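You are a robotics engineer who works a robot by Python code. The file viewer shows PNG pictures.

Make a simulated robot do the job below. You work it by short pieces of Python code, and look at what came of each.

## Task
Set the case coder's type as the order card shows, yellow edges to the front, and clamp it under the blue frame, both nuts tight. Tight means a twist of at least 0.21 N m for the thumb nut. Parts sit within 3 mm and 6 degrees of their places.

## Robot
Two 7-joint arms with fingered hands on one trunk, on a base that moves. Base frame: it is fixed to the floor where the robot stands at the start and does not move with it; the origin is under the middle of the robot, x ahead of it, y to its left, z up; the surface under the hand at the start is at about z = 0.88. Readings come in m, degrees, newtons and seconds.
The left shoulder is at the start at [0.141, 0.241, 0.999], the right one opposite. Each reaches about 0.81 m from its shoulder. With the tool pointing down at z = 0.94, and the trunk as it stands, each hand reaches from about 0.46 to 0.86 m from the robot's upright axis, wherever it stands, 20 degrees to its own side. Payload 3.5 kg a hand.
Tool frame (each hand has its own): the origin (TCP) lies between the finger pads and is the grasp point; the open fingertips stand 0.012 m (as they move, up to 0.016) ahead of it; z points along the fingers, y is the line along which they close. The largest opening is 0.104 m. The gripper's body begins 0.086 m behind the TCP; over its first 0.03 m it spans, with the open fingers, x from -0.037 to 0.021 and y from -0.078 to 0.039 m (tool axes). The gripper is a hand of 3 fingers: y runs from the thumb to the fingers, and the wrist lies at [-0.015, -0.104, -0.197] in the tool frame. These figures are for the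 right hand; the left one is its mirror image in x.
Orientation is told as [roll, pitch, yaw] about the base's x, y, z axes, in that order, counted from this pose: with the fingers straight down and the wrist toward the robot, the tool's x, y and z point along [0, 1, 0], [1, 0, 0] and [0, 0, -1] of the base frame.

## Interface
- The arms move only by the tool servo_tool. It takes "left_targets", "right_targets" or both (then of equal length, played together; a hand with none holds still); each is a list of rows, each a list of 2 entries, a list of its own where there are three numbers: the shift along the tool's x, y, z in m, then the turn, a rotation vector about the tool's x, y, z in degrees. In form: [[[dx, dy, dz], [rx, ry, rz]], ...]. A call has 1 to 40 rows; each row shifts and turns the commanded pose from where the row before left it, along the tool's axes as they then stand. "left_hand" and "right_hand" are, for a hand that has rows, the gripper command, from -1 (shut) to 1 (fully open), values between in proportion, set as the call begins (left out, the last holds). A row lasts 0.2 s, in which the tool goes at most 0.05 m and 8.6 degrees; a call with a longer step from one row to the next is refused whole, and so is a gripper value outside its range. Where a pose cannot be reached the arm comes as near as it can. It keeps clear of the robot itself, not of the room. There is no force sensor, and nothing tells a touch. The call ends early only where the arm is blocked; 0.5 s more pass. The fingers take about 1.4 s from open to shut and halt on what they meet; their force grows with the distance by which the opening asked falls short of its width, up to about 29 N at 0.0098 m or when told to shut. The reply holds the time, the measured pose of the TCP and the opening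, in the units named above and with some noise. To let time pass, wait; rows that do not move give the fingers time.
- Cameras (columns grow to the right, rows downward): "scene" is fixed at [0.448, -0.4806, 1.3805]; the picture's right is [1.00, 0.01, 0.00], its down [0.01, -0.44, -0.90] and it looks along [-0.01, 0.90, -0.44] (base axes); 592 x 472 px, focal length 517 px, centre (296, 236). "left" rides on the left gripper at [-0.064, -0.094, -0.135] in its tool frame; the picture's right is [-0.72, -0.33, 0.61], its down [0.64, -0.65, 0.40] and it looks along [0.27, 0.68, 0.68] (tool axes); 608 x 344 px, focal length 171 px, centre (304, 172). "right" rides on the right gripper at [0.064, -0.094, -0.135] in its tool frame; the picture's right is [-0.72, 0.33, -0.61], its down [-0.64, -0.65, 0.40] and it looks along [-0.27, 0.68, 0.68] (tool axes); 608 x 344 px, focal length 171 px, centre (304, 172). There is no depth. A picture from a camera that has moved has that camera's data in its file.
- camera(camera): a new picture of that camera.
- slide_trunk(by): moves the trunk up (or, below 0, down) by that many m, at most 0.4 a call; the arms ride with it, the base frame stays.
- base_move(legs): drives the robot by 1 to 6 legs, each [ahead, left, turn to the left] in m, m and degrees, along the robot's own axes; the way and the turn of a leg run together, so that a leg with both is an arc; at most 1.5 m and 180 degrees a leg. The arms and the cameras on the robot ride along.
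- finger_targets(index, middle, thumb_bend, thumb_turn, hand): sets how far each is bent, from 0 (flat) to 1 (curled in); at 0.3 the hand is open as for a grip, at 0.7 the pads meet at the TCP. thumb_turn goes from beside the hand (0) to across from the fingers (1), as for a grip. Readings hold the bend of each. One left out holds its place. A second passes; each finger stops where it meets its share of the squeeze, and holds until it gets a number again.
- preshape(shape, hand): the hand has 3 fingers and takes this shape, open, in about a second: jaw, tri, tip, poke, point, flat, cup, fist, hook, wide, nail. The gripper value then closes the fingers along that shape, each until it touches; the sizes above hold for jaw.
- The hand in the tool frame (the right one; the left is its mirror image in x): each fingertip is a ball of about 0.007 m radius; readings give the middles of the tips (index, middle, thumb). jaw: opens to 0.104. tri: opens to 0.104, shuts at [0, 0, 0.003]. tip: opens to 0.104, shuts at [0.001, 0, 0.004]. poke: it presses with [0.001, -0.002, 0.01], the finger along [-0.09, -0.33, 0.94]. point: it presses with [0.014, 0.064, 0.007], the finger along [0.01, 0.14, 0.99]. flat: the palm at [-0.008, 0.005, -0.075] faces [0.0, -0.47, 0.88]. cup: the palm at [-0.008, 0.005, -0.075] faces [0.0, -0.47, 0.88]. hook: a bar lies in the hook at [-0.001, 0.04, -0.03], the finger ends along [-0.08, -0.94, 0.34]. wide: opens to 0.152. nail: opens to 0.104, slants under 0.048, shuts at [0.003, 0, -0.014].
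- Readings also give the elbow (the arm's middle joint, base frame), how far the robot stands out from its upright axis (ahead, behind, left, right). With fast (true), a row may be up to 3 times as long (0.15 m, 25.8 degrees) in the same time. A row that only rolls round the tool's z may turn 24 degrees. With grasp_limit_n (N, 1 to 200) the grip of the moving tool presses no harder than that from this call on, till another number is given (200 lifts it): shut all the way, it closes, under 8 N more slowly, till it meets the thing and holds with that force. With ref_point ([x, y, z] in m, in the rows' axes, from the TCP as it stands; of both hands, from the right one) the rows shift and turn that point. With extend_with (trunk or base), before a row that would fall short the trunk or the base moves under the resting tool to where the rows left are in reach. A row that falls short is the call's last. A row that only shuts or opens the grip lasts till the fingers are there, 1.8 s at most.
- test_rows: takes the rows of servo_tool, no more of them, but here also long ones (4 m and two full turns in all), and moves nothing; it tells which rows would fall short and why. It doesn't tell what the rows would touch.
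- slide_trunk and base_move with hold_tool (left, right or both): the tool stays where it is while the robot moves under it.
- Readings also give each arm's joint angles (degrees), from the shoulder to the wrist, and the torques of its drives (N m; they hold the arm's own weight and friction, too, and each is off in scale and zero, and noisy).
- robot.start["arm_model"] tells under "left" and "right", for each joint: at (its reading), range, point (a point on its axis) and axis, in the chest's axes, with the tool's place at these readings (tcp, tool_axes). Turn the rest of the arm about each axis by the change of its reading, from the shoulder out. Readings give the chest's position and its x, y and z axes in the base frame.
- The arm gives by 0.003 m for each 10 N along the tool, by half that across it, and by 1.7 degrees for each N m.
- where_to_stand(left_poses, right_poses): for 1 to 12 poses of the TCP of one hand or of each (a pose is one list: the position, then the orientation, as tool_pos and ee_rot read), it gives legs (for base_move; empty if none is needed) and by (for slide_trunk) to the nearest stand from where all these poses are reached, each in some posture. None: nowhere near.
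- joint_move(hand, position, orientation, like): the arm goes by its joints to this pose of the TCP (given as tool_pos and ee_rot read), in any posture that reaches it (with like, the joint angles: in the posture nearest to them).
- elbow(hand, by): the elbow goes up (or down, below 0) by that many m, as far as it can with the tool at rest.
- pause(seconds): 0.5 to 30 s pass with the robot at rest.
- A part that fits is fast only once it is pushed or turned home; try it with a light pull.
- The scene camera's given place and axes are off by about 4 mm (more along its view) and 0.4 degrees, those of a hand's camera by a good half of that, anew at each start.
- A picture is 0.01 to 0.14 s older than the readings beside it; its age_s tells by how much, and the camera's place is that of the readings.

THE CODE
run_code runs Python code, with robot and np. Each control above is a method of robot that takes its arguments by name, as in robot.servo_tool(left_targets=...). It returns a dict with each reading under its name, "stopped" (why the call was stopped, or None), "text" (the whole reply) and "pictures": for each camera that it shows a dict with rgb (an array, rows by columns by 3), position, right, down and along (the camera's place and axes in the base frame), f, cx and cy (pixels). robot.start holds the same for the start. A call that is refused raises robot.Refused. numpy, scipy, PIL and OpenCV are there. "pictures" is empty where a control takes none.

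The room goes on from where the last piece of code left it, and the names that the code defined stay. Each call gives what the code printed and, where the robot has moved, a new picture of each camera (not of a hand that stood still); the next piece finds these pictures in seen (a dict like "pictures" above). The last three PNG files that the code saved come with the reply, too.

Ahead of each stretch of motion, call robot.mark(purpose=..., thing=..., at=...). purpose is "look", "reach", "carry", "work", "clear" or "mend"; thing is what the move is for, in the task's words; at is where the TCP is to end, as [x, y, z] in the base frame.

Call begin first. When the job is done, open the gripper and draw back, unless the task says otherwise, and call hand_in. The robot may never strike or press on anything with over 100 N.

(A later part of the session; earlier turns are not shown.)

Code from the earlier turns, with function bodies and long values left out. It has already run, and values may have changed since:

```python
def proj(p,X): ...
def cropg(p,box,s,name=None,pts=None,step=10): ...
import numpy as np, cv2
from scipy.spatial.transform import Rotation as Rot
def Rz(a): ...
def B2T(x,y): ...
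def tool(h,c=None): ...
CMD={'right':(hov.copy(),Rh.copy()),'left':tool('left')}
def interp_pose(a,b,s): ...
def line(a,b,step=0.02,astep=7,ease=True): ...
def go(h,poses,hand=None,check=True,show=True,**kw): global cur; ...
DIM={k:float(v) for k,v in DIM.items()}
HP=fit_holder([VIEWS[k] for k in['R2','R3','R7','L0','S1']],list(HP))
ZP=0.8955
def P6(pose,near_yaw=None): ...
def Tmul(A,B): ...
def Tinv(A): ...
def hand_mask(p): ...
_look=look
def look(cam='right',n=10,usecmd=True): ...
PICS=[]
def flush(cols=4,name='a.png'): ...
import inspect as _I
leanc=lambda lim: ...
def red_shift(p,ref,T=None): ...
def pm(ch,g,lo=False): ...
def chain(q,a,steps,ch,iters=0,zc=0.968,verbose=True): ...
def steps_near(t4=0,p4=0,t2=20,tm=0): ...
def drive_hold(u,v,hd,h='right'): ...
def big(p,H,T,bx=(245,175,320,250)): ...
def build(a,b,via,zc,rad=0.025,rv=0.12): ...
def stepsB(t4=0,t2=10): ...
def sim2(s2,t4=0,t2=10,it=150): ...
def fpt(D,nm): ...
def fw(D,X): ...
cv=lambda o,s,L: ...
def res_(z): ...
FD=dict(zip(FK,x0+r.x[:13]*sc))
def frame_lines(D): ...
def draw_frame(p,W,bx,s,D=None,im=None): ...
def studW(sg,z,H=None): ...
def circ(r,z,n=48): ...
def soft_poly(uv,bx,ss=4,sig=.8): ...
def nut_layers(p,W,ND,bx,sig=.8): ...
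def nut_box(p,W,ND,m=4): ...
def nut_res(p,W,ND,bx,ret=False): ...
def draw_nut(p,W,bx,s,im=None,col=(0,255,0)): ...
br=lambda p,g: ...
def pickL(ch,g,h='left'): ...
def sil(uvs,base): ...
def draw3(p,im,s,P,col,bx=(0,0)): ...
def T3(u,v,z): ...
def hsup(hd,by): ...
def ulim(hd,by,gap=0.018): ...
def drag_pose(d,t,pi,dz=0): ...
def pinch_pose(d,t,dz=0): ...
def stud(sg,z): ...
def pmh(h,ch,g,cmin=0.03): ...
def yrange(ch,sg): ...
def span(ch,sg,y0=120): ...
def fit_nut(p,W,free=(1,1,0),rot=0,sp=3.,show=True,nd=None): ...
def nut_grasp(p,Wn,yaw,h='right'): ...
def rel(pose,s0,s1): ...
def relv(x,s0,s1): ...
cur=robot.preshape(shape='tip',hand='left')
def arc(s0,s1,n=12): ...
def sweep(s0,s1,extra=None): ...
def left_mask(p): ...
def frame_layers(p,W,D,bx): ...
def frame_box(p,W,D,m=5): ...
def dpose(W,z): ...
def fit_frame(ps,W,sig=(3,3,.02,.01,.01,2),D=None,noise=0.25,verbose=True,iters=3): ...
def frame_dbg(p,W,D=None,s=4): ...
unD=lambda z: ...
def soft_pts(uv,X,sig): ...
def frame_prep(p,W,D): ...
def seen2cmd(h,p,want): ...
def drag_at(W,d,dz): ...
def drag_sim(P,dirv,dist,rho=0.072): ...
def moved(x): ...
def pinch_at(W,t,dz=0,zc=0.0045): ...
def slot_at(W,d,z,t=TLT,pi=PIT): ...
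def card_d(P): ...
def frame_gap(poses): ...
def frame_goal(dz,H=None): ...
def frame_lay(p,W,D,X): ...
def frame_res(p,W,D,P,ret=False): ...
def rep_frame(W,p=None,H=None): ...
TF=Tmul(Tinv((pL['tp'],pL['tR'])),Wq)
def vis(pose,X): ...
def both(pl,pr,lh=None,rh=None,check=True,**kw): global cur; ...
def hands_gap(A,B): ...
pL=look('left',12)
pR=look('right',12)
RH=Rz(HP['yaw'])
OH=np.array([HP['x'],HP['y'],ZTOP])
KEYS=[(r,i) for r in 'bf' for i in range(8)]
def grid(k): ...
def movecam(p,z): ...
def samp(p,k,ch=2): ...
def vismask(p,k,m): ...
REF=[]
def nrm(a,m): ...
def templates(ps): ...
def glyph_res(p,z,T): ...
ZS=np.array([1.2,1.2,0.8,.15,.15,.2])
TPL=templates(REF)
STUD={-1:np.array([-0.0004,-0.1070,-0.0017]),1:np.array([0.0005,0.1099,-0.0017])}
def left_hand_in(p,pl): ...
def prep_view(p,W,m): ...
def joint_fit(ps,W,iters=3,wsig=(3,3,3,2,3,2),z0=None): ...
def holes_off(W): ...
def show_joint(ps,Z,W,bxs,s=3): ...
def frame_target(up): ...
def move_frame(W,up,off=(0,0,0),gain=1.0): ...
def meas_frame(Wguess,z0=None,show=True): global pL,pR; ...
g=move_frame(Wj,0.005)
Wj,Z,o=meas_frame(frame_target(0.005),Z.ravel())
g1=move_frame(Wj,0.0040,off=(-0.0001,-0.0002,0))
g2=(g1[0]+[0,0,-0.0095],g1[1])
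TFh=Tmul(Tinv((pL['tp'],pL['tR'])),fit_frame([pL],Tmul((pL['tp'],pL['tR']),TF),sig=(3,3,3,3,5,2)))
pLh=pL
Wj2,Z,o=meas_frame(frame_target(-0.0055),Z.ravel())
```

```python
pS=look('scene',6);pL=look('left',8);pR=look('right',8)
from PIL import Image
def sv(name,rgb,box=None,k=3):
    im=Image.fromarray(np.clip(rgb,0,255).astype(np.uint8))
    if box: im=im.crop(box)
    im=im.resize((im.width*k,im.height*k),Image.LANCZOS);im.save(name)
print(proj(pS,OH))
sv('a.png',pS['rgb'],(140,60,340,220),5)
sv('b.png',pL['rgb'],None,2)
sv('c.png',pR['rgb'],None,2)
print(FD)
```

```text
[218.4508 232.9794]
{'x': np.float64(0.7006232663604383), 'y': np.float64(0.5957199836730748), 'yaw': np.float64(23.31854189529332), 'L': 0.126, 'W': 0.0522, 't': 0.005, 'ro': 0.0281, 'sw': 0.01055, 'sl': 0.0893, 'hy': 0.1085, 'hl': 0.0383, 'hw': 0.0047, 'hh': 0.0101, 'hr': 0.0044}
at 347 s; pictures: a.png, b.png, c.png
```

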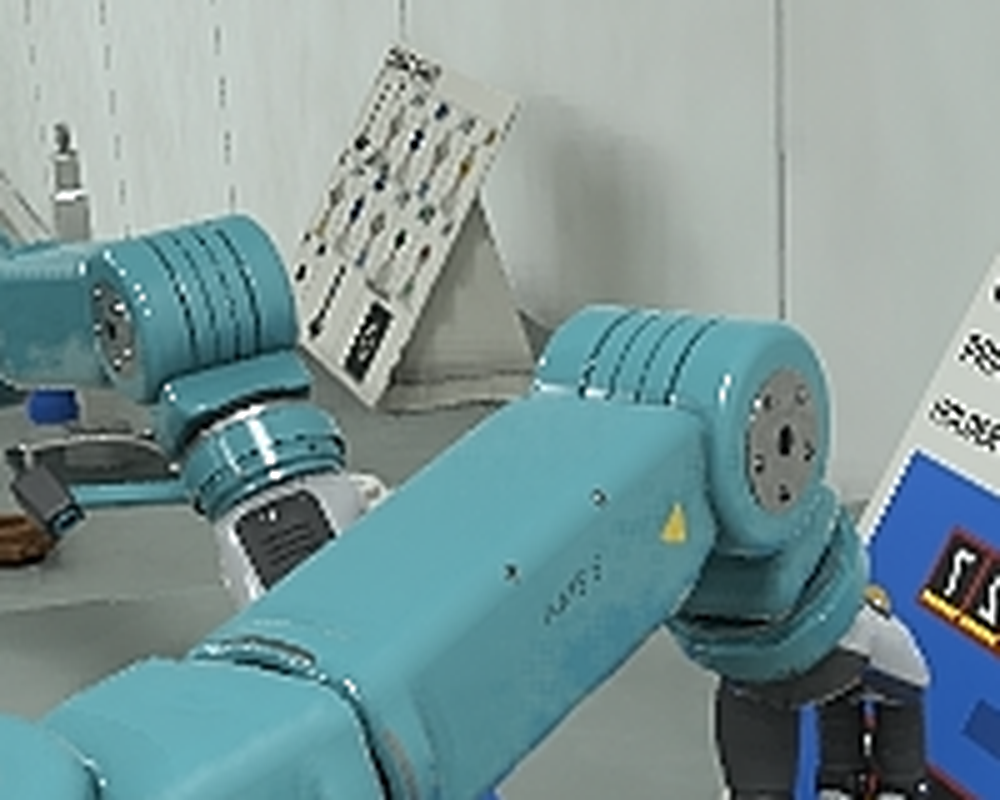

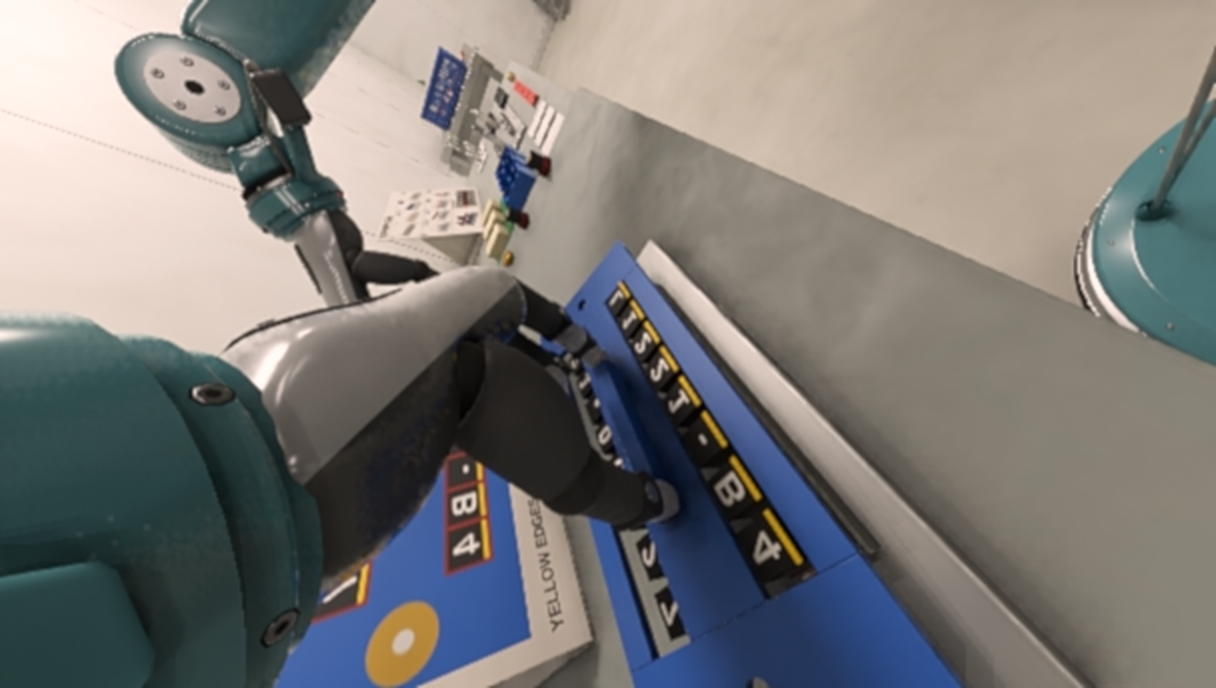

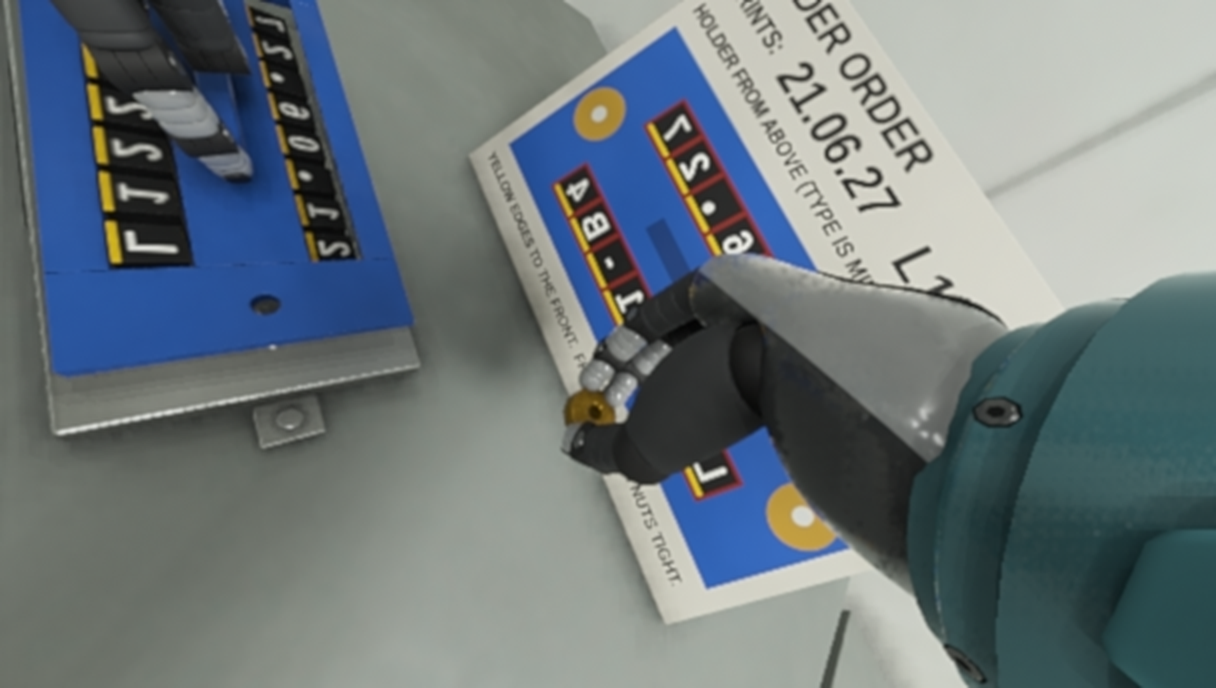

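```python
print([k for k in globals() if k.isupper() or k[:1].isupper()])
print(type(TPL), list(TPL.keys()) if isinstance(TPL,dict) else len(TPL))
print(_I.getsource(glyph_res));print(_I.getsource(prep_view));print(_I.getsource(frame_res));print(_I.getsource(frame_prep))
sv('a.png',br(pR,0.7)['rgb'],(0,0,230,230),5)
sv('b.png',br(pL,0.6)['rgb'],(270,110,460,344),5)
```

```text
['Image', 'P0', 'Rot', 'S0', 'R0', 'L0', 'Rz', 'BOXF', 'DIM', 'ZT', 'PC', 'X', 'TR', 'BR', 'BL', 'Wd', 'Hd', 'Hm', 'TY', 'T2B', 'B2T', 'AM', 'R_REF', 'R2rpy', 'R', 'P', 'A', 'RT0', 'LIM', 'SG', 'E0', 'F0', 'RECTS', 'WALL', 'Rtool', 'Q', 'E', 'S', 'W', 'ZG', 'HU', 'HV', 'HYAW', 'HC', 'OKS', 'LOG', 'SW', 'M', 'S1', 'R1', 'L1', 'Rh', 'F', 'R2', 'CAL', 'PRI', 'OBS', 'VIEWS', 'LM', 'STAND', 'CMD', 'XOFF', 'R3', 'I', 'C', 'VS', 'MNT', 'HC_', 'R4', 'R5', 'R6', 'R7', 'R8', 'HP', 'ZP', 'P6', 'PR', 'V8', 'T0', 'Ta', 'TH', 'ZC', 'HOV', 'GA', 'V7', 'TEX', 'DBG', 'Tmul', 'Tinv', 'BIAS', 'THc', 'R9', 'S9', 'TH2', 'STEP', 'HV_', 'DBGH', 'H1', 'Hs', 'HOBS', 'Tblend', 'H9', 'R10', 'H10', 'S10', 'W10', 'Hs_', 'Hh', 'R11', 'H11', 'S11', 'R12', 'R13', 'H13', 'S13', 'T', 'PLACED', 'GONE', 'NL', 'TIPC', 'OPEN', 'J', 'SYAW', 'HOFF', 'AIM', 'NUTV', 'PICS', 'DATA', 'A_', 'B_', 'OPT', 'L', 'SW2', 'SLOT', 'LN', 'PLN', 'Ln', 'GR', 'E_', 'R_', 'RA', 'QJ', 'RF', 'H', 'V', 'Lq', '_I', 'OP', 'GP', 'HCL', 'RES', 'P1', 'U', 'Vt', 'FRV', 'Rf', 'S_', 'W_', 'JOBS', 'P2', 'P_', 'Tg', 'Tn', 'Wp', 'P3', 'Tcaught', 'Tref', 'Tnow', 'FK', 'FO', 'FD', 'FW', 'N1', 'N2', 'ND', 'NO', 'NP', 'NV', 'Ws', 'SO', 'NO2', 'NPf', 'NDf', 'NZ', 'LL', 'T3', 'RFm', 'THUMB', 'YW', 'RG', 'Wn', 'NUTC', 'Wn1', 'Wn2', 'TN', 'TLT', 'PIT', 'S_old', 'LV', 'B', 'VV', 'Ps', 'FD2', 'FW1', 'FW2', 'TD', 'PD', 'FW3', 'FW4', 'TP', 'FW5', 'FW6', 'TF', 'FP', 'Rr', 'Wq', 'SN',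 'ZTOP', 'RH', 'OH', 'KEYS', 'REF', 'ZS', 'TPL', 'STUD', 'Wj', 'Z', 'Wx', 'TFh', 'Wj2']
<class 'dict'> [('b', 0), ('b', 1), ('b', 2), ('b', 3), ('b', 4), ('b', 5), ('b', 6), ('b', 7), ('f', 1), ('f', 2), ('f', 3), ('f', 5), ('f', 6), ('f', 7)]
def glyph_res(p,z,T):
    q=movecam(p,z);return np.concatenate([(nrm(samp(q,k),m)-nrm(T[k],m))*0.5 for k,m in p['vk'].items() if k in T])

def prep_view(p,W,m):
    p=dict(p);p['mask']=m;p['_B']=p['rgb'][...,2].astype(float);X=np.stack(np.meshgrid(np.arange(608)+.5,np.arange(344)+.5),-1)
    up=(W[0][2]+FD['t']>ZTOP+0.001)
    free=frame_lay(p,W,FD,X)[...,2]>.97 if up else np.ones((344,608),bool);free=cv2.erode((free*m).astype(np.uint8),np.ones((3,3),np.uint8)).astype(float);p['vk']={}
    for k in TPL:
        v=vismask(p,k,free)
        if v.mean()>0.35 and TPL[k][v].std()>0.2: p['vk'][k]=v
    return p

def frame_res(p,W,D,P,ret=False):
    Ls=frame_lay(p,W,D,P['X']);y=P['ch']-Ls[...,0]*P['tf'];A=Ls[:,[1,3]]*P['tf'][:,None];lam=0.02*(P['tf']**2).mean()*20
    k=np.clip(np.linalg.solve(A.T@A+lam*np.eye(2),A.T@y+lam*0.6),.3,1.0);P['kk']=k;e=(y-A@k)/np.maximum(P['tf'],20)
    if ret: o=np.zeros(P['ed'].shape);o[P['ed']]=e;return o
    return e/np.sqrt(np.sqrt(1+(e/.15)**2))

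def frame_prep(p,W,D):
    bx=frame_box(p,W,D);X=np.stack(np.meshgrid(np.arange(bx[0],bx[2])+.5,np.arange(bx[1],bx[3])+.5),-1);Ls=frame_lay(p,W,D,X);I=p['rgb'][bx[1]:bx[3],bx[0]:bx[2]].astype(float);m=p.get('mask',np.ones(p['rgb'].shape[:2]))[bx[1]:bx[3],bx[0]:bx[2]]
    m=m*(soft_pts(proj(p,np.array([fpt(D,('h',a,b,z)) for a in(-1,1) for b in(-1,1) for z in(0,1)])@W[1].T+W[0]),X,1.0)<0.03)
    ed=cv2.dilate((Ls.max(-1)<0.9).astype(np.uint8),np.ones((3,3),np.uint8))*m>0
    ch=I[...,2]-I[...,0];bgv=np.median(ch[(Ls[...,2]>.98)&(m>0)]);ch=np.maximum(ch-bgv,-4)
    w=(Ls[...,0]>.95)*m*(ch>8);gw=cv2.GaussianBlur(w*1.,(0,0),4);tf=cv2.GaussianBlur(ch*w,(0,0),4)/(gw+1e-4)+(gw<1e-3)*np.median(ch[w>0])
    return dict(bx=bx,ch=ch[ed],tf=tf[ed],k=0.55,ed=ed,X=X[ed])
at 347 s; pictures: a.png, b.png
```

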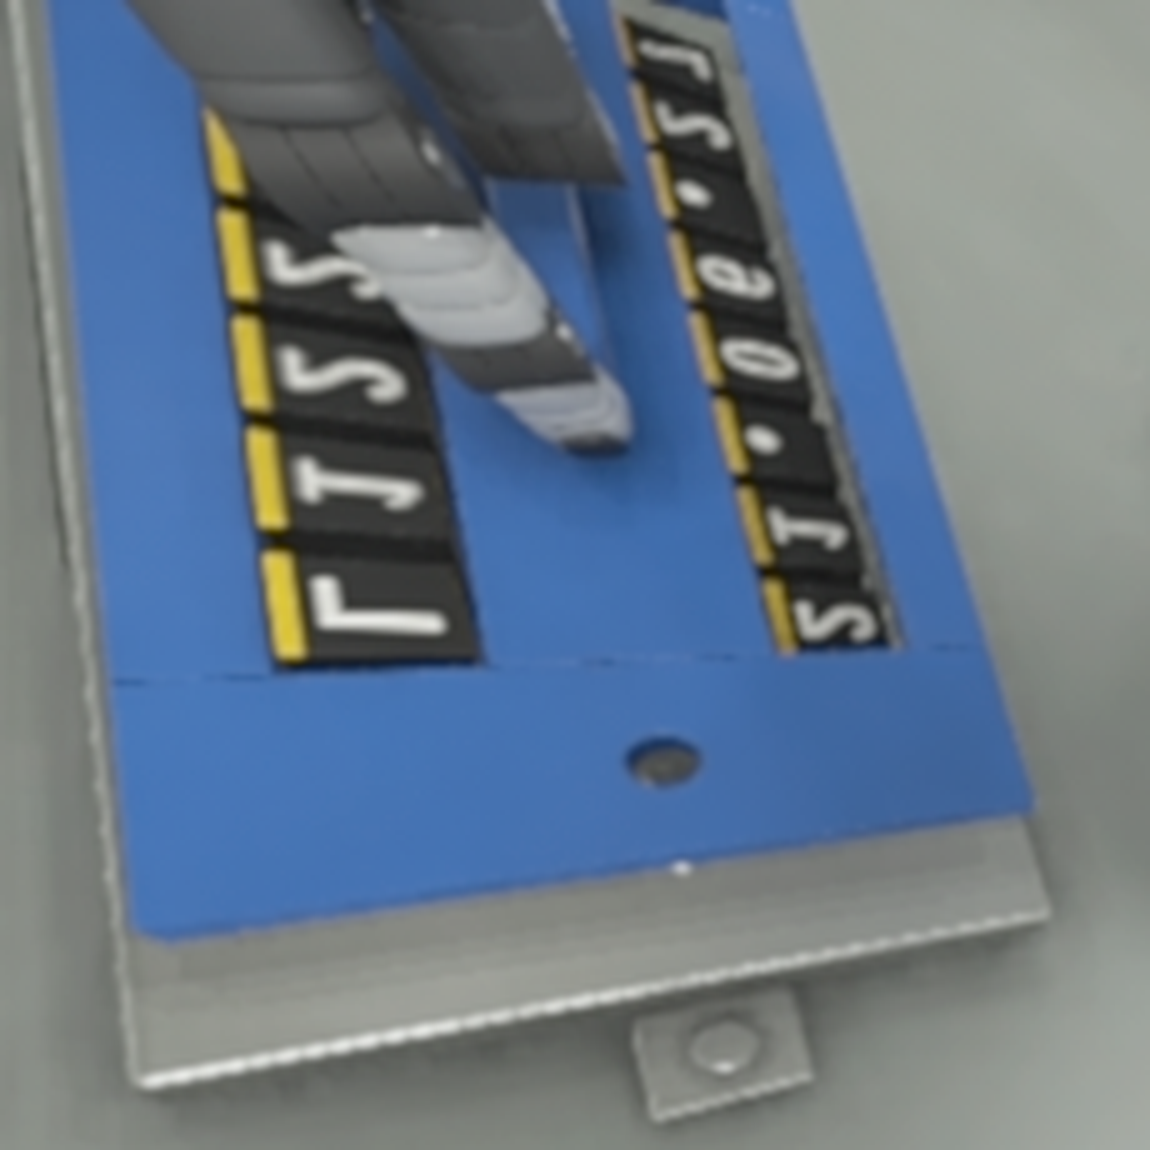

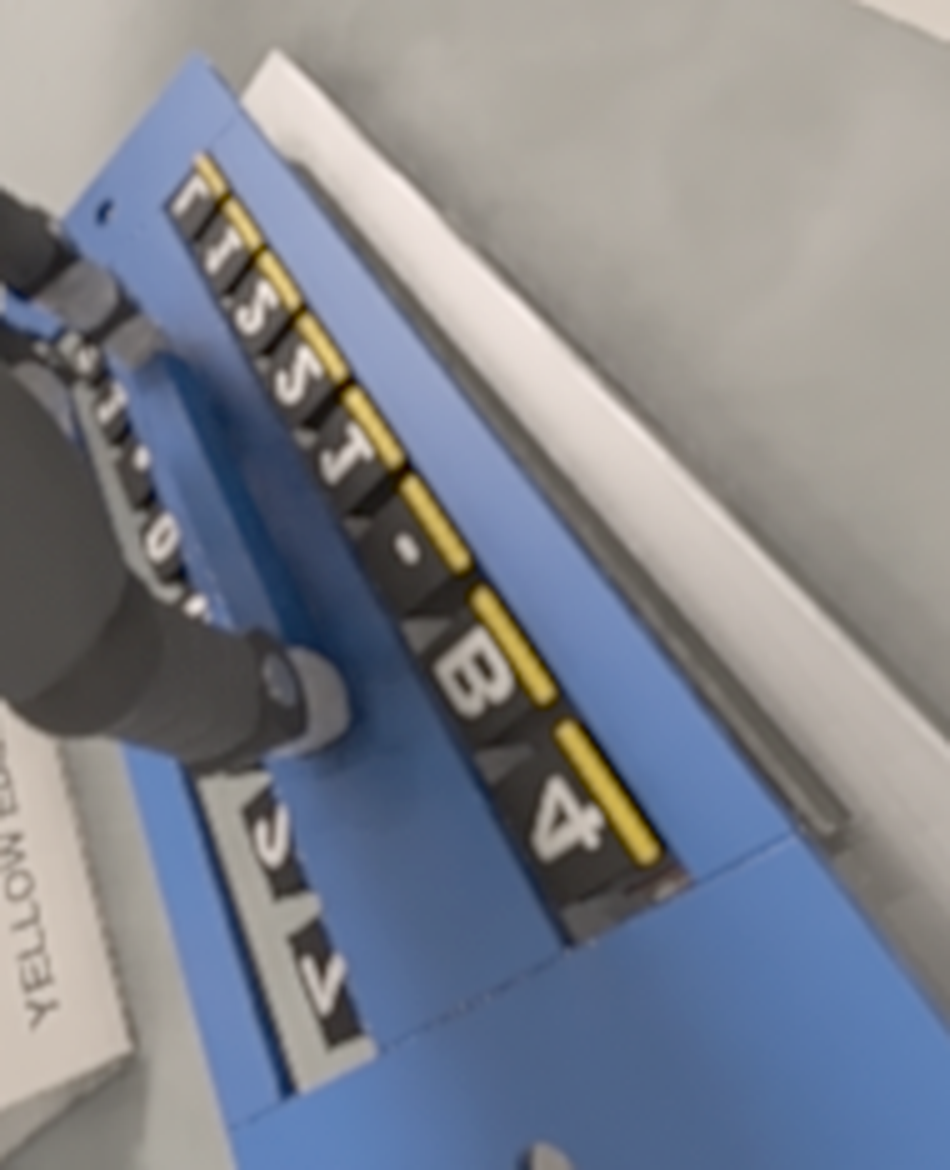

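```python
print(DIM, HP, ZP)
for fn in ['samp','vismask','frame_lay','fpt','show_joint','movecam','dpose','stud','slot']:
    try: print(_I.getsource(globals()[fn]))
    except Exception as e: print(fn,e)
print(TPL[('b',0)].shape)
W,Z,o=meas_frame(Wj2,Z.ravel());Wj3=W
print(np.degrees(Rot.from_matrix(RH.T@W[1]).as_rotvec()))
```

```text
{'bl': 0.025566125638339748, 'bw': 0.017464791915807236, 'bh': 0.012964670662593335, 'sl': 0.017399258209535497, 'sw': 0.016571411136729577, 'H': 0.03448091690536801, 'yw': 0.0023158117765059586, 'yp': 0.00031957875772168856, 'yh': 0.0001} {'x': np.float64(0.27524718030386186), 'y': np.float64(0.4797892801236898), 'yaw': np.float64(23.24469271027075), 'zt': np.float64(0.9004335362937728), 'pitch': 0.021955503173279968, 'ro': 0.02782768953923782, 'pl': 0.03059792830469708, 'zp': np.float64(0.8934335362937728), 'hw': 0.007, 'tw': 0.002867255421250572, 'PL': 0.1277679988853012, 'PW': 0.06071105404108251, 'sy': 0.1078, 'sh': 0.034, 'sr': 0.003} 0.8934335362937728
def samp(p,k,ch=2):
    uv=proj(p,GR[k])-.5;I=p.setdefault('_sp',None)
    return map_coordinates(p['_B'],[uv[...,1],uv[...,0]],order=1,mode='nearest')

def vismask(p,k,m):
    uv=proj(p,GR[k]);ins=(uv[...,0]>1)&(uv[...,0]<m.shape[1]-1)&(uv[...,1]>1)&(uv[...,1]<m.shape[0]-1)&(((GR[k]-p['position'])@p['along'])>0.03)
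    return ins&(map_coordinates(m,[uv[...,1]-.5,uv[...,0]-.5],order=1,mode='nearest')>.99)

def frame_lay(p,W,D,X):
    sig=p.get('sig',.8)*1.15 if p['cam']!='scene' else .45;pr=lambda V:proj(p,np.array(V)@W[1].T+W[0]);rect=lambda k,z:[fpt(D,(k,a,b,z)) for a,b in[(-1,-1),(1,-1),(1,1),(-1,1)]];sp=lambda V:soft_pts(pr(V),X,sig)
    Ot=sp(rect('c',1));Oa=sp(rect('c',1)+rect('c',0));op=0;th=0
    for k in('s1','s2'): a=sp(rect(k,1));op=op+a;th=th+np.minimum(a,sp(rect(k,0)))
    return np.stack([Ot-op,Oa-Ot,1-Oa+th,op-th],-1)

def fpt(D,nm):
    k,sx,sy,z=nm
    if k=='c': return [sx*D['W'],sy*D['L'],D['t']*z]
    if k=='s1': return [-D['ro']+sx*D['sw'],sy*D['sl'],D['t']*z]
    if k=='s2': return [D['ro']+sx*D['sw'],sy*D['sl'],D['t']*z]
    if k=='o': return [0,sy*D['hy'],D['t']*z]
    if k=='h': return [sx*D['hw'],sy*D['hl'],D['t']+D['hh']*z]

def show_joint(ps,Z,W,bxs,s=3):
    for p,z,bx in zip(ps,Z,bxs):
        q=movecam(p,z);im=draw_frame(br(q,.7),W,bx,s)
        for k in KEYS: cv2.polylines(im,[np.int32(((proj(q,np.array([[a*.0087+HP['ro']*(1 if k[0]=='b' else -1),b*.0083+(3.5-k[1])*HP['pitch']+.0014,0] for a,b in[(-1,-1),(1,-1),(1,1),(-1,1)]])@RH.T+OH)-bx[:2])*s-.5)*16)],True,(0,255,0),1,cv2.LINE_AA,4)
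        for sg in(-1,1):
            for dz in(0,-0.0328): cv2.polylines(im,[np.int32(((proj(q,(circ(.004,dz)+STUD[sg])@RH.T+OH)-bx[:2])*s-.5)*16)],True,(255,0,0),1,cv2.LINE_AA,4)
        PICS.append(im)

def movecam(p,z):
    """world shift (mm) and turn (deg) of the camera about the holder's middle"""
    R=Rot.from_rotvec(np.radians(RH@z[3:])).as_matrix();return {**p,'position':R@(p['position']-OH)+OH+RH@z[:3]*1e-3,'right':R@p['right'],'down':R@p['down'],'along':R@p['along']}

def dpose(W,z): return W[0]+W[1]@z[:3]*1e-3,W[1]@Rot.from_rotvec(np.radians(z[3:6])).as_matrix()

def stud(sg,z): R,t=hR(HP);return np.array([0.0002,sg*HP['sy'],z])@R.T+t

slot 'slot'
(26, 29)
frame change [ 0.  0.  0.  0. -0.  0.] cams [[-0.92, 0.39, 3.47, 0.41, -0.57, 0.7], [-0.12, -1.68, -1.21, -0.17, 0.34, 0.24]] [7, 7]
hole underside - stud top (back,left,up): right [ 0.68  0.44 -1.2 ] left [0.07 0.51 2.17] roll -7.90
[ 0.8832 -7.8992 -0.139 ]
at 347 s; pictures: none, as the robot has not moved
```

```python
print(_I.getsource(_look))
rs=[robot.camera(camera='left') for i in range(12)]
print(rs[0].keys())
print(type(REF), [type(r) for r in REF] if isinstance(REF,list) else REF.keys())
```

```text
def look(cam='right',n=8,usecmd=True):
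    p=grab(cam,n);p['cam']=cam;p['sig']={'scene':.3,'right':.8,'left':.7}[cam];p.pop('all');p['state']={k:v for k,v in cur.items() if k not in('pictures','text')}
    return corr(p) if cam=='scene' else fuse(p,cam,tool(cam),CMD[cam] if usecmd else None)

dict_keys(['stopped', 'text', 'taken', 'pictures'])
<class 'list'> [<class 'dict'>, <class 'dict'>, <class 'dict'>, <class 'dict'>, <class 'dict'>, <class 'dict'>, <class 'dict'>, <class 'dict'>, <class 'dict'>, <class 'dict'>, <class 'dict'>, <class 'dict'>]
at 347 s; pictures: none, as the robot has not moved
```

```python
print([(r['cam'],B2T(*r['position'][:2]) if True else 0) for r in REF][:3])
print(np.array(ZS).round(2))
for i,r in enumerate(REF): print(i,r['cam'],((r['position']-OH)@RH*1e3).round(0),len(r.get('vk',{})), len(r.get('placed',[])))
Tm=tool('left');print(((Tm[0]-CMD['left'][0])@RH*1e3).round(2),(np.degrees(Rot.from_matrix(Tm[1]@CMD['left'][1].T).as_rotvec())@RH).round(2))
print('cams',((pL['position']-OH)@RH*1e3).round(0),((pR['position']-OH)@RH*1e3).round(0))
```

```text
[('right', array([0.4848, 0.4643])), ('right', array([0.4856, 0.4647])), ('right', array([0.3478, 0.2368]))]
[1.2  1.2  0.8  0.15 0.15 0.2 ]
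0 right [ 35. 140. 145.] 4 9
1 right [ 36. 141. 135.] 5 9
2 right [-98. -90. 129.] 4 10
3 right [-78. -21. 145.] 9 11
4 right [-79. -22. 134.] 7 11
5 right [-66.  -6. 139.] 8 11
6 right [ -4. -73. 179.] 11 14
7 right [  7. -80. 117.] 7 14
8 right [ 69.  15. 138.] 13 14
9 right [ 69.  17. 129.] 13 14
10 right [ 66. -51. 148.] 11 15
11 right [ 81. -52. 123.] 11 15
[-0.48 -2.43  5.56] [ 0.87 -0.13  0.43]
cams [-101.  100.  123.] [  -7. -203.  183.]
at 347 s; pictures: none, as the robot has not moved
```

```python
stC=dict(cur);pLc,pRc=pL,pR;Zc=Z.copy();Wc_=Wj3
g=(CMD['left'][0]+[0,0,0.009],CMD['left'][1])
robot.mark(purpose='mend',thing='blue frame',at=list(map(float,g[0].round(4))))
go('left',line(CMD['left'],g,step=0.004))
Tm=tool('left');print(((Tm[0]-CMD['left'][0])@RH*1e3).round(2),(np.degrees(Rot.from_matrix(Tm[1]@CMD['left'][1].T).as_rotvec())@RH).round(2))
print(cur['left_fingertips'],cur['left_joint torques'])
Wg=(Wj3[0]+[0,0,0.0034],Wj3[1])
Z0=Z.copy();Z0[0]=[0,0,-0.8,0,0,0]
W,Z,o=meas_frame(Wg,Z0.ravel());W,Z,o=meas_frame(W,Z.ravel());Wj4=W
PICS[:]=PICS[-2:];flush()
```

```text
t 347.8 stop None left [0.447 0.326 0.948] err mm [ 1.7 -0.6  1.9] deg [0.1 0.2 0.4] w 0.0759 q [98, 10, -78, 95, 82, -61, -18] elbow [0.328 0.696 1.086]
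[ 1.33 -1.25  1.86] [0.18 0.18 0.42]
[[0.0002, 0.0434, 0.0038], [0.0088, -0.0024, -0.0581], [-0.0006, -0.0455, 0.0033]] [15.04, -0.1, 7.55, 0.8, -0.01, 0.94, -0.02]
frame change [-0.65  0.16  0.41 -1.21  6.89  0.97] cams [[0.31, 0.23, 0.23, 0.23, -0.11, 0.52], [0.33, -1.66, -1.02, -0.03, 0.44, 0.45]] [8, 7]
hole underside - stud top (back,left,up): right [1.63 0.59 4.95] left [-2.29  0.66  3.45] roll -1.01
frame change [ 0.    0.   -0.01 -0.    0.    0.  ] cams [[0.32, 0.23, 0.23, 0.23, -0.11, 0.52], [0.33, -1.66, -1.01, -0.03, 0.44, 0.45]] [8, 7]
hole underside - stud top (back,left,up): right [1.64 0.59 4.94] left [-2.29  0.66  3.44] roll -1.01
at 348 s; pictures: scene, left, a.png
```

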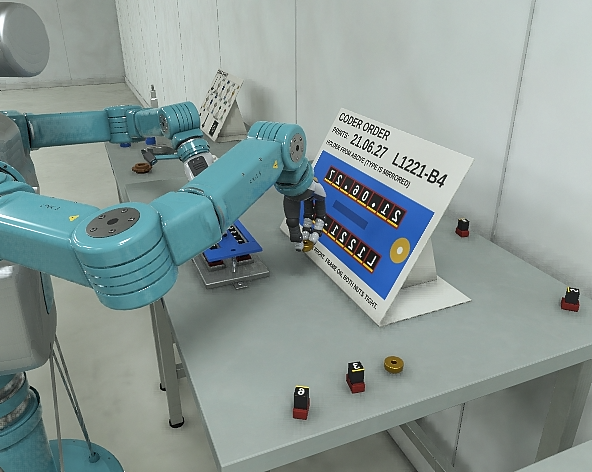

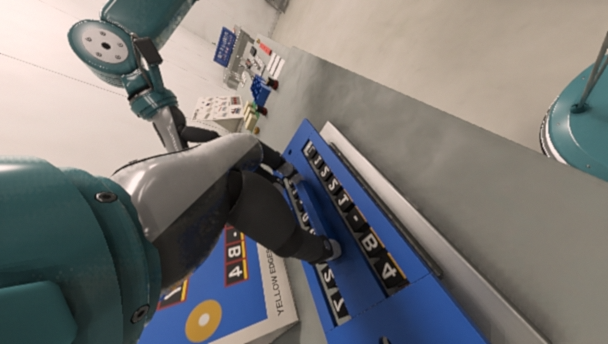

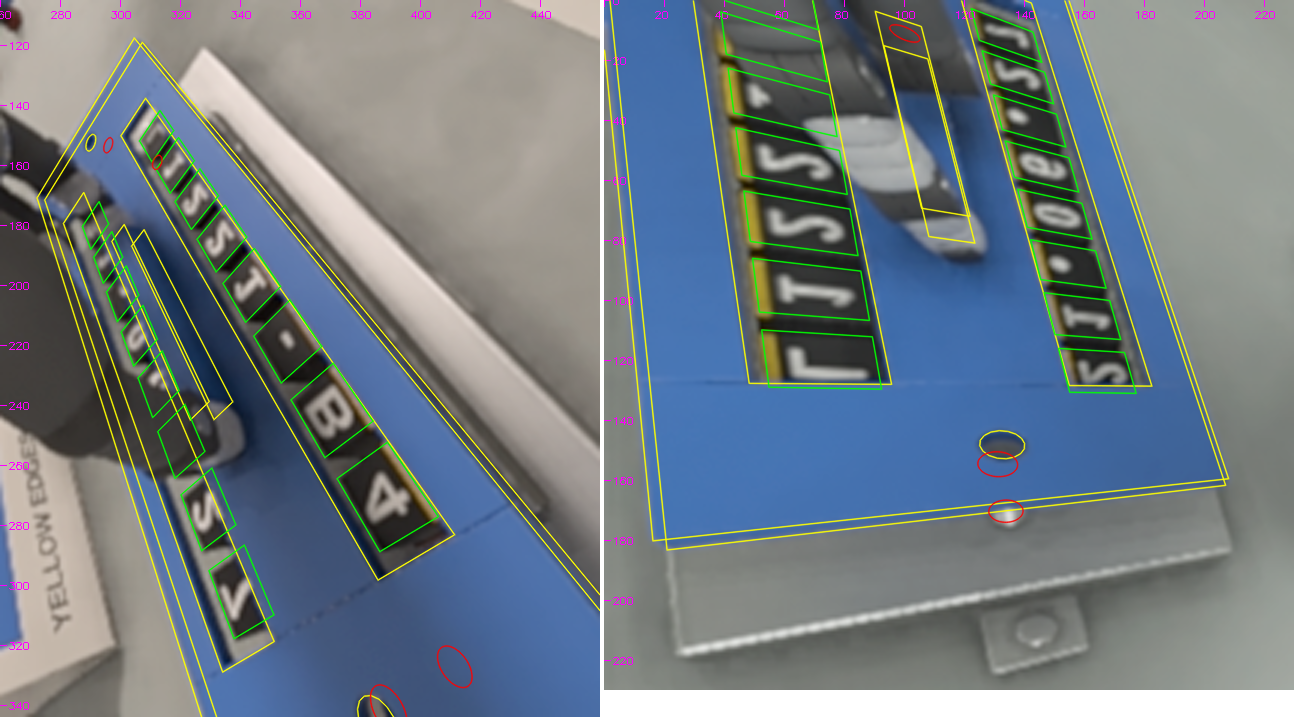

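```python
def rect_top(p,z=0.0,xr=(-60,60),yr=(-130,130),s=5,g=.6):
    xs=np.arange(xr[1],xr[0],-1/s)-.5/s;ys=np.arange(yr[1],yr[0],-1/s)-.5/s
    G=np.stack([np.repeat(xs[:,None],len(ys),1),np.repeat(ys[None],len(xs),0),np.full((len(xs),len(ys)),z)],-1)*1e-3@RH.T+OH
    uv=(proj(p,G)-.5).astype(np.float32)
    im=cv2.remap(br(p,g)['rgb'],uv[...,0],uv[...,1],cv2.INTER_CUBIC)
    f=lambda x,y:(int(((yr[1]-y)*s-.5)*16),int(((xr[1]-x)*s-.5)*16))
    return im,f
def boxes(im,f):
    for k in KEYS+[('f',0),('f',4)]:
        cv2.polylines(im,[np.int32([f(a*8.7+HP['ro']*1e3*(1 if k[0]=='b' else -1),b*8.3+(3.5-k[1])*HP['pitch']*1e3+1.4) for a,b in[(-1,-1),(1,-1),(1,1),(-1,1)]])],True,(0,255,0),1,cv2.LINE_AA,4)
    for sg in(-1,1): cv2.circle(im,f(*(STUD[sg][:2]*1e3)),int(4*5*16),(255,0,0),1,cv2.LINE_AA,4)
    return im
out=[]
for i in (8,10,6):
    im,f=rect_top(REF[i],0.0,(-45,45));out.append(boxes(im,f))
Image.fromarray(np.vstack(out)).save('a.png')
out=[]
for p,z in zip([pL,pR],Z):
    im,f=rect_top(movecam(p,z),0.0,(-55,55));out.append(boxes(im,f))
Image.fromarray(np.vstack(out)).save('b.png')
```

```text
at 348 s; pictures: a.png, b.png
```

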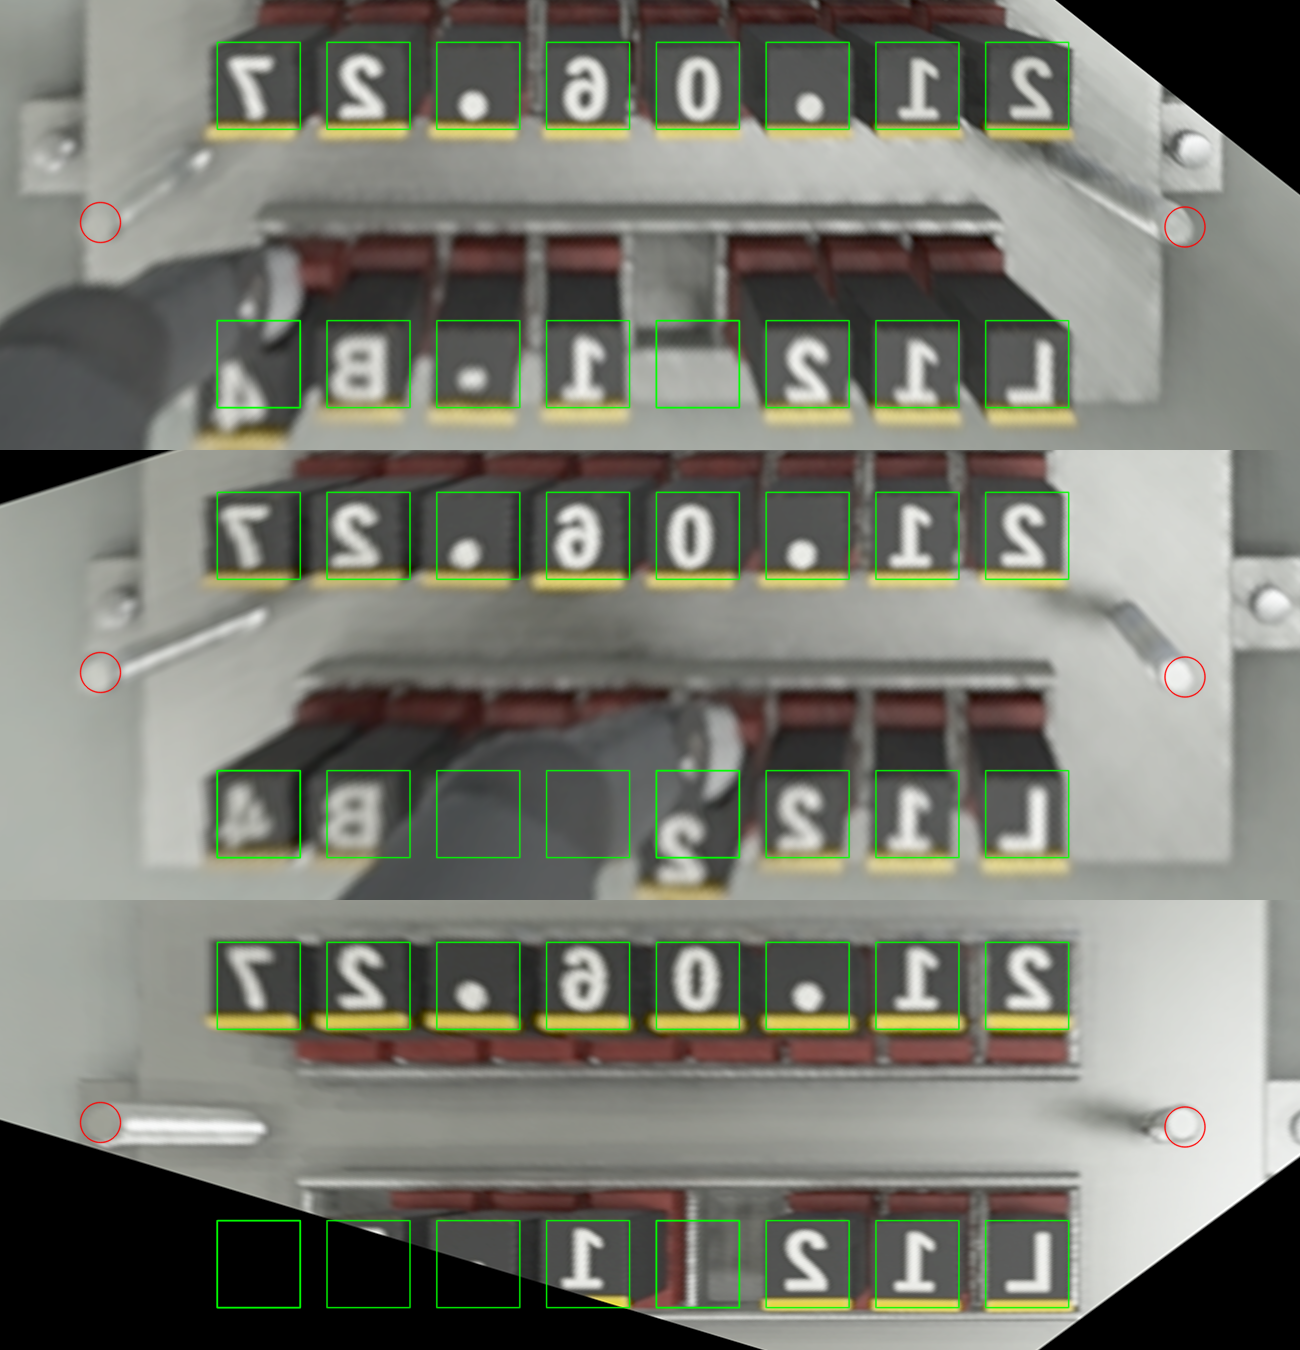

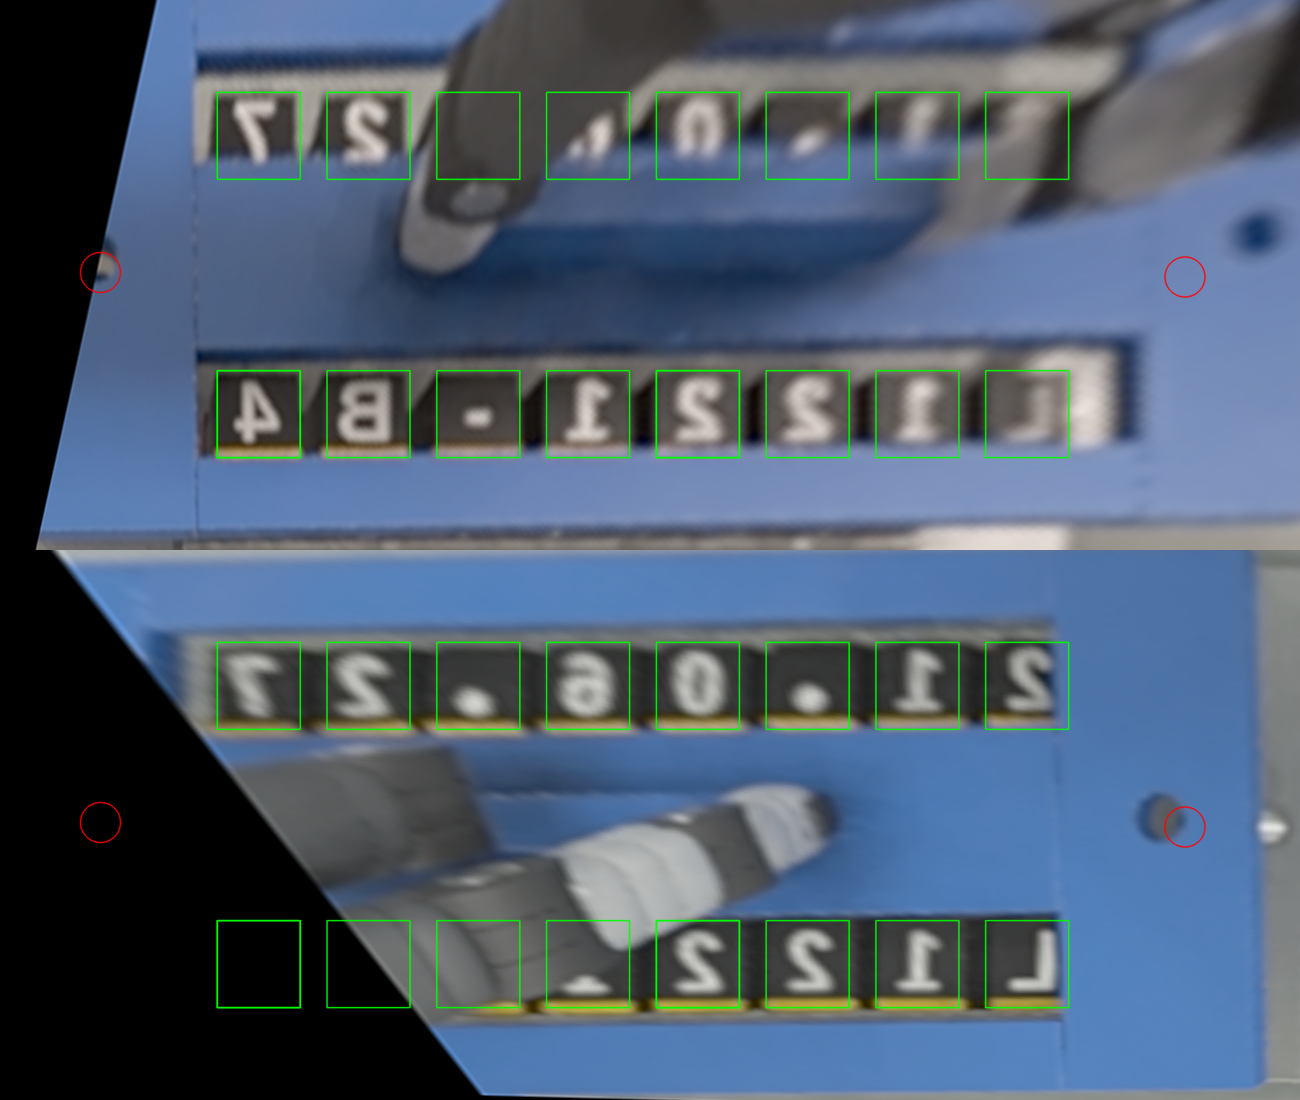

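```python
def ftarget(x,z,y=1.45,yaw=0): return OH+RH@np.array([x,y,z])*1e-3,RH@Rz(yaw)
def fmap(W):
    a=[((W[0]+W[1]@[0,sg*FD['hy'],0]-OH)@RH*1e3).round(2) for sg in(-1,1)];print('map: right',a[0],'left',a[1],'rot',np.degrees(Rot.from_matrix(RH.T@W[1]).as_rotvec()).round(2))
def defl(h='left'):
    Tm=tool(h);print('reading-cmd',((Tm[0]-CMD[h][0])@RH*1e3).round(2),(np.degrees(Rot.from_matrix(Tm[1]@CMD[h][1].T).as_rotvec())@RH).round(2),cur[h+'_fingertips'])
want=ftarget(-0.65,2.3);g=Tmul(Tmul(want,Tinv(Wj4)),CMD['left'])
print(((g[0]-CMD['left'][0])@RH*1e3).round(2))
robot.mark(purpose='mend',thing='blue frame',at=list(map(float,g[0].round(4))))
go('left',line(CMD['left'],g,step=0.004,astep=1.0));defl()
W,Z,o=meas_frame(want,Z.ravel());W,Z,o=meas_frame(W,Z.ravel());Wj5=W;fmap(W)
PICS.clear()
def rect_pair(W,Z,name='b.png'):
    out=[]
    for p,z in zip([pL,pR],Z):
        q=movecam(p,z);im,f=rect_top(q,0.0,(-55,55));boxes(im,f);c=(q['position']-OH)@RH*1e3
        def fz(P):
            P=(W[0]+W[1]@np.array(P)-OH)@RH*1e3;P=c+(P-c)*c[2]/(c[2]-P[2]);return f(P[0],P[1])
        for k in('s1','s2'):
            for zz,col in((1,(255,255,0)),(0,(255,0,255))): cv2.polylines(im,[np.int32([fz(fpt(FD,(k,a,b,zz))) for a,b in[(-1,-1),(1,-1),(1,1),(-1,1)]])],True,col,1,cv2.LINE_AA,4)
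        out.append(im)
    Image.fromarray(np.vstack(out)).save(name)
rect_pair(W,Z)
```

```text
[-0.09 -0.72 -0.17]
t 348.8 stop None left [0.447 0.326 0.947] err mm [ 1.4 -0.8  0.5] deg [-0.1 -0.1  0.2] w 0.0759 q [98, 10, -77, 94, 84, -62, -20] elbow [0.332 0.696 1.085]
reading-cmd [ 0.97 -1.32  0.53] [-0.09 -0.04  0.21] [[0.0002, 0.0434, 0.0038], [0.0088, -0.0024, -0.0581], [-0.0006, -0.0455, 0.0033]]
frame change [ 0.3  -0.22 -0.08 -0.13  0.61 -0.05] cams [[0.42, 0.22, 0.35, 0.17, -0.15, 0.46], [0.4, -1.44, -1.27, 0.09, 0.48, 0.49]] [8, 7]
hole underside - stud top (back,left,up): right [-0.05 -0.27  4.17] left [-0.75 -0.17  3.67] roll 0.61
frame change [0. 0. 0. 0. 0. 0.] cams [[0.42, 0.22, 0.35, 0.17, -0.15, 0.46], [0.4, -1.44, -1.27, 0.09, 0.48, 0.49]] [8, 7]
hole underside - stud top (back,left,up): right [-0.05 -0.27  4.17] left [-0.75 -0.17  3.67] roll 0.61
map: right [  -0.45 -107.27    2.47] left [ -0.25 109.73   1.97] rot [-0.13  0.61 -0.05]
at 349 s; pictures: scene, b.png
```

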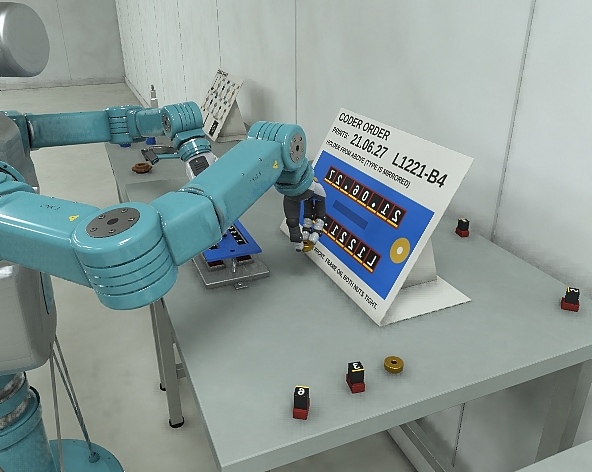

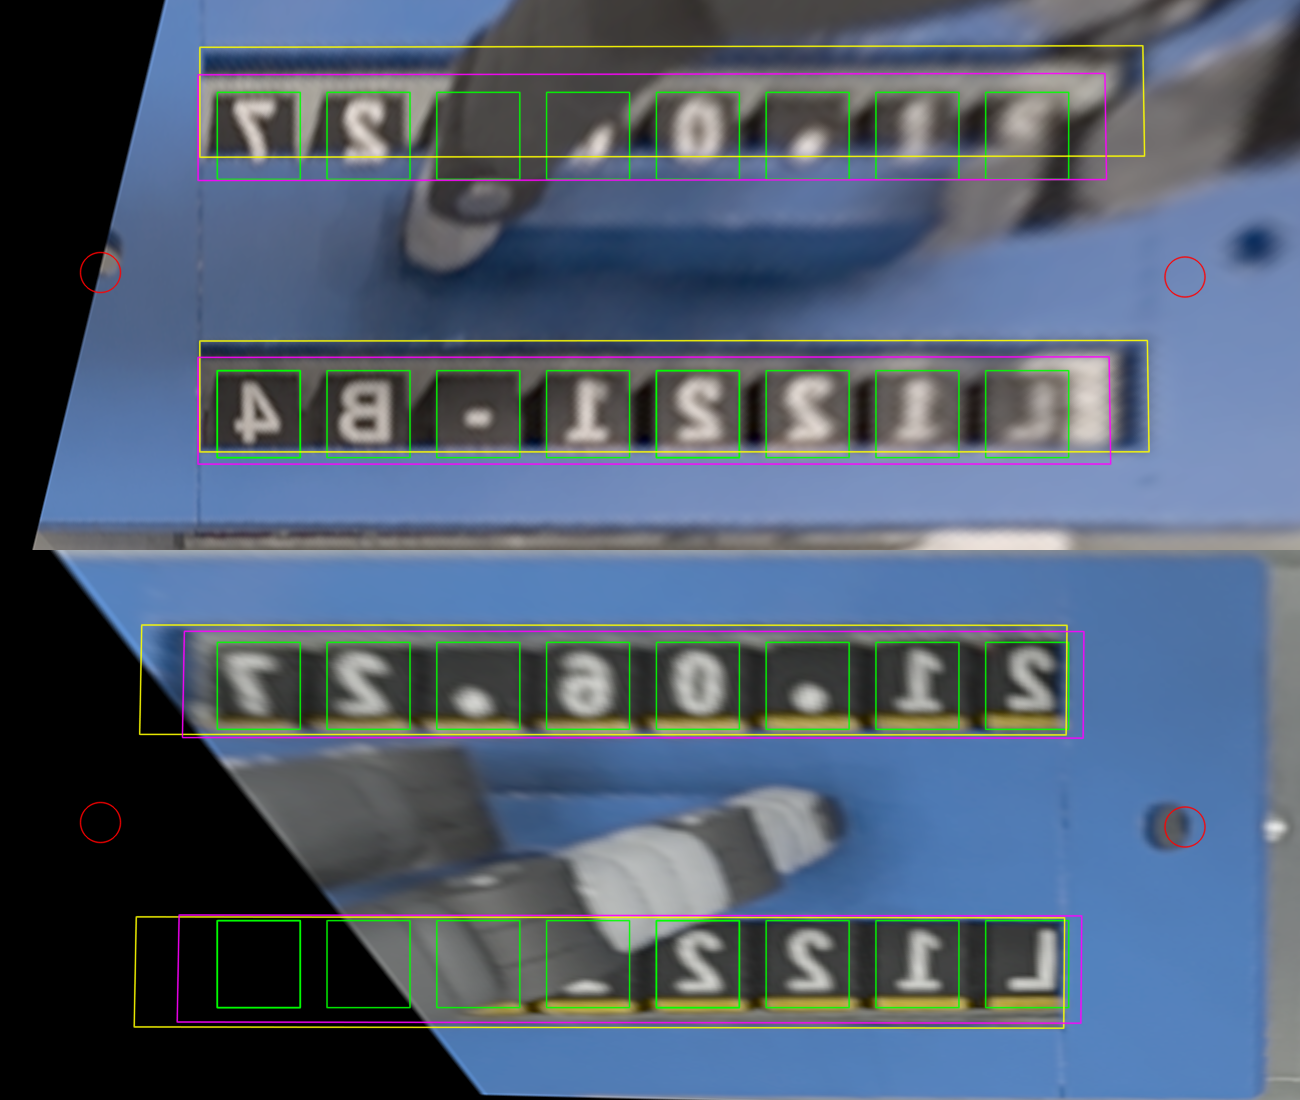

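```python
d=RH@np.array([-0.25,0.2,-3.5])*1e-3
g=(CMD['left'][0]+d,CMD['left'][1])
robot.mark(purpose='carry',thing='blue frame',at=list(map(float,g[0].round(4))))
go('left',line(CMD['left'],g,step=0.002));defl()
W,Z,o=meas_frame((Wj5[0]+d,Wj5[1]),Z.ravel());W,Z,o=meas_frame(W,Z.ravel());Wj6=W;fmap(W);PICS.clear();rect_pair(W,Z)
```

```text
t 349.7 stop None left [0.447 0.325 0.945] err mm [ 1.5 -1.1  1.9] deg [ 0.2 -0.1  0. ] w 0.0759 q [98, 10, -77, 94, 83, -62, -19] elbow [0.328 0.697 1.079]
reading-cmd [ 0.96 -1.62  1.93] [ 0.11 -0.15  0.01] [[0.0002, 0.0434, 0.0038], [0.0088, -0.0024, -0.0581], [0.0008, -0.0459, 0.0024]]
frame change [-0.67  0.33  2.    1.09  4.02  0.13] cams [[0.98, 0.06, 0.87, 0.23, -0.19, 0.77], [0.12, -1.2, -1.61, 0.09, 0.49, 0.81]] [8, 7]
hole underside - stud top (back,left,up): right [-0.79  0.28  0.6 ] left [-1.8   0.35  4.24] roll 4.63
frame change [ 0.01 -0.   -0.    0.    0.01 -0.  ] cams [[0.98, 0.06, 0.87, 0.23, -0.2, 0.78], [0.12, -1.2, -1.61, 0.09, 0.49, 0.81]] [8, 7]
hole underside - stud top (back,left,up): right [-0.79  0.28  0.59] left [-1.79  0.35  4.24] roll 4.64
map: right [  -1.19 -106.72   -1.11] left [ -1.29 110.25   2.54] rot [0.96 4.64 0.07]
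at 350 s; pictures: scene, b.png
```

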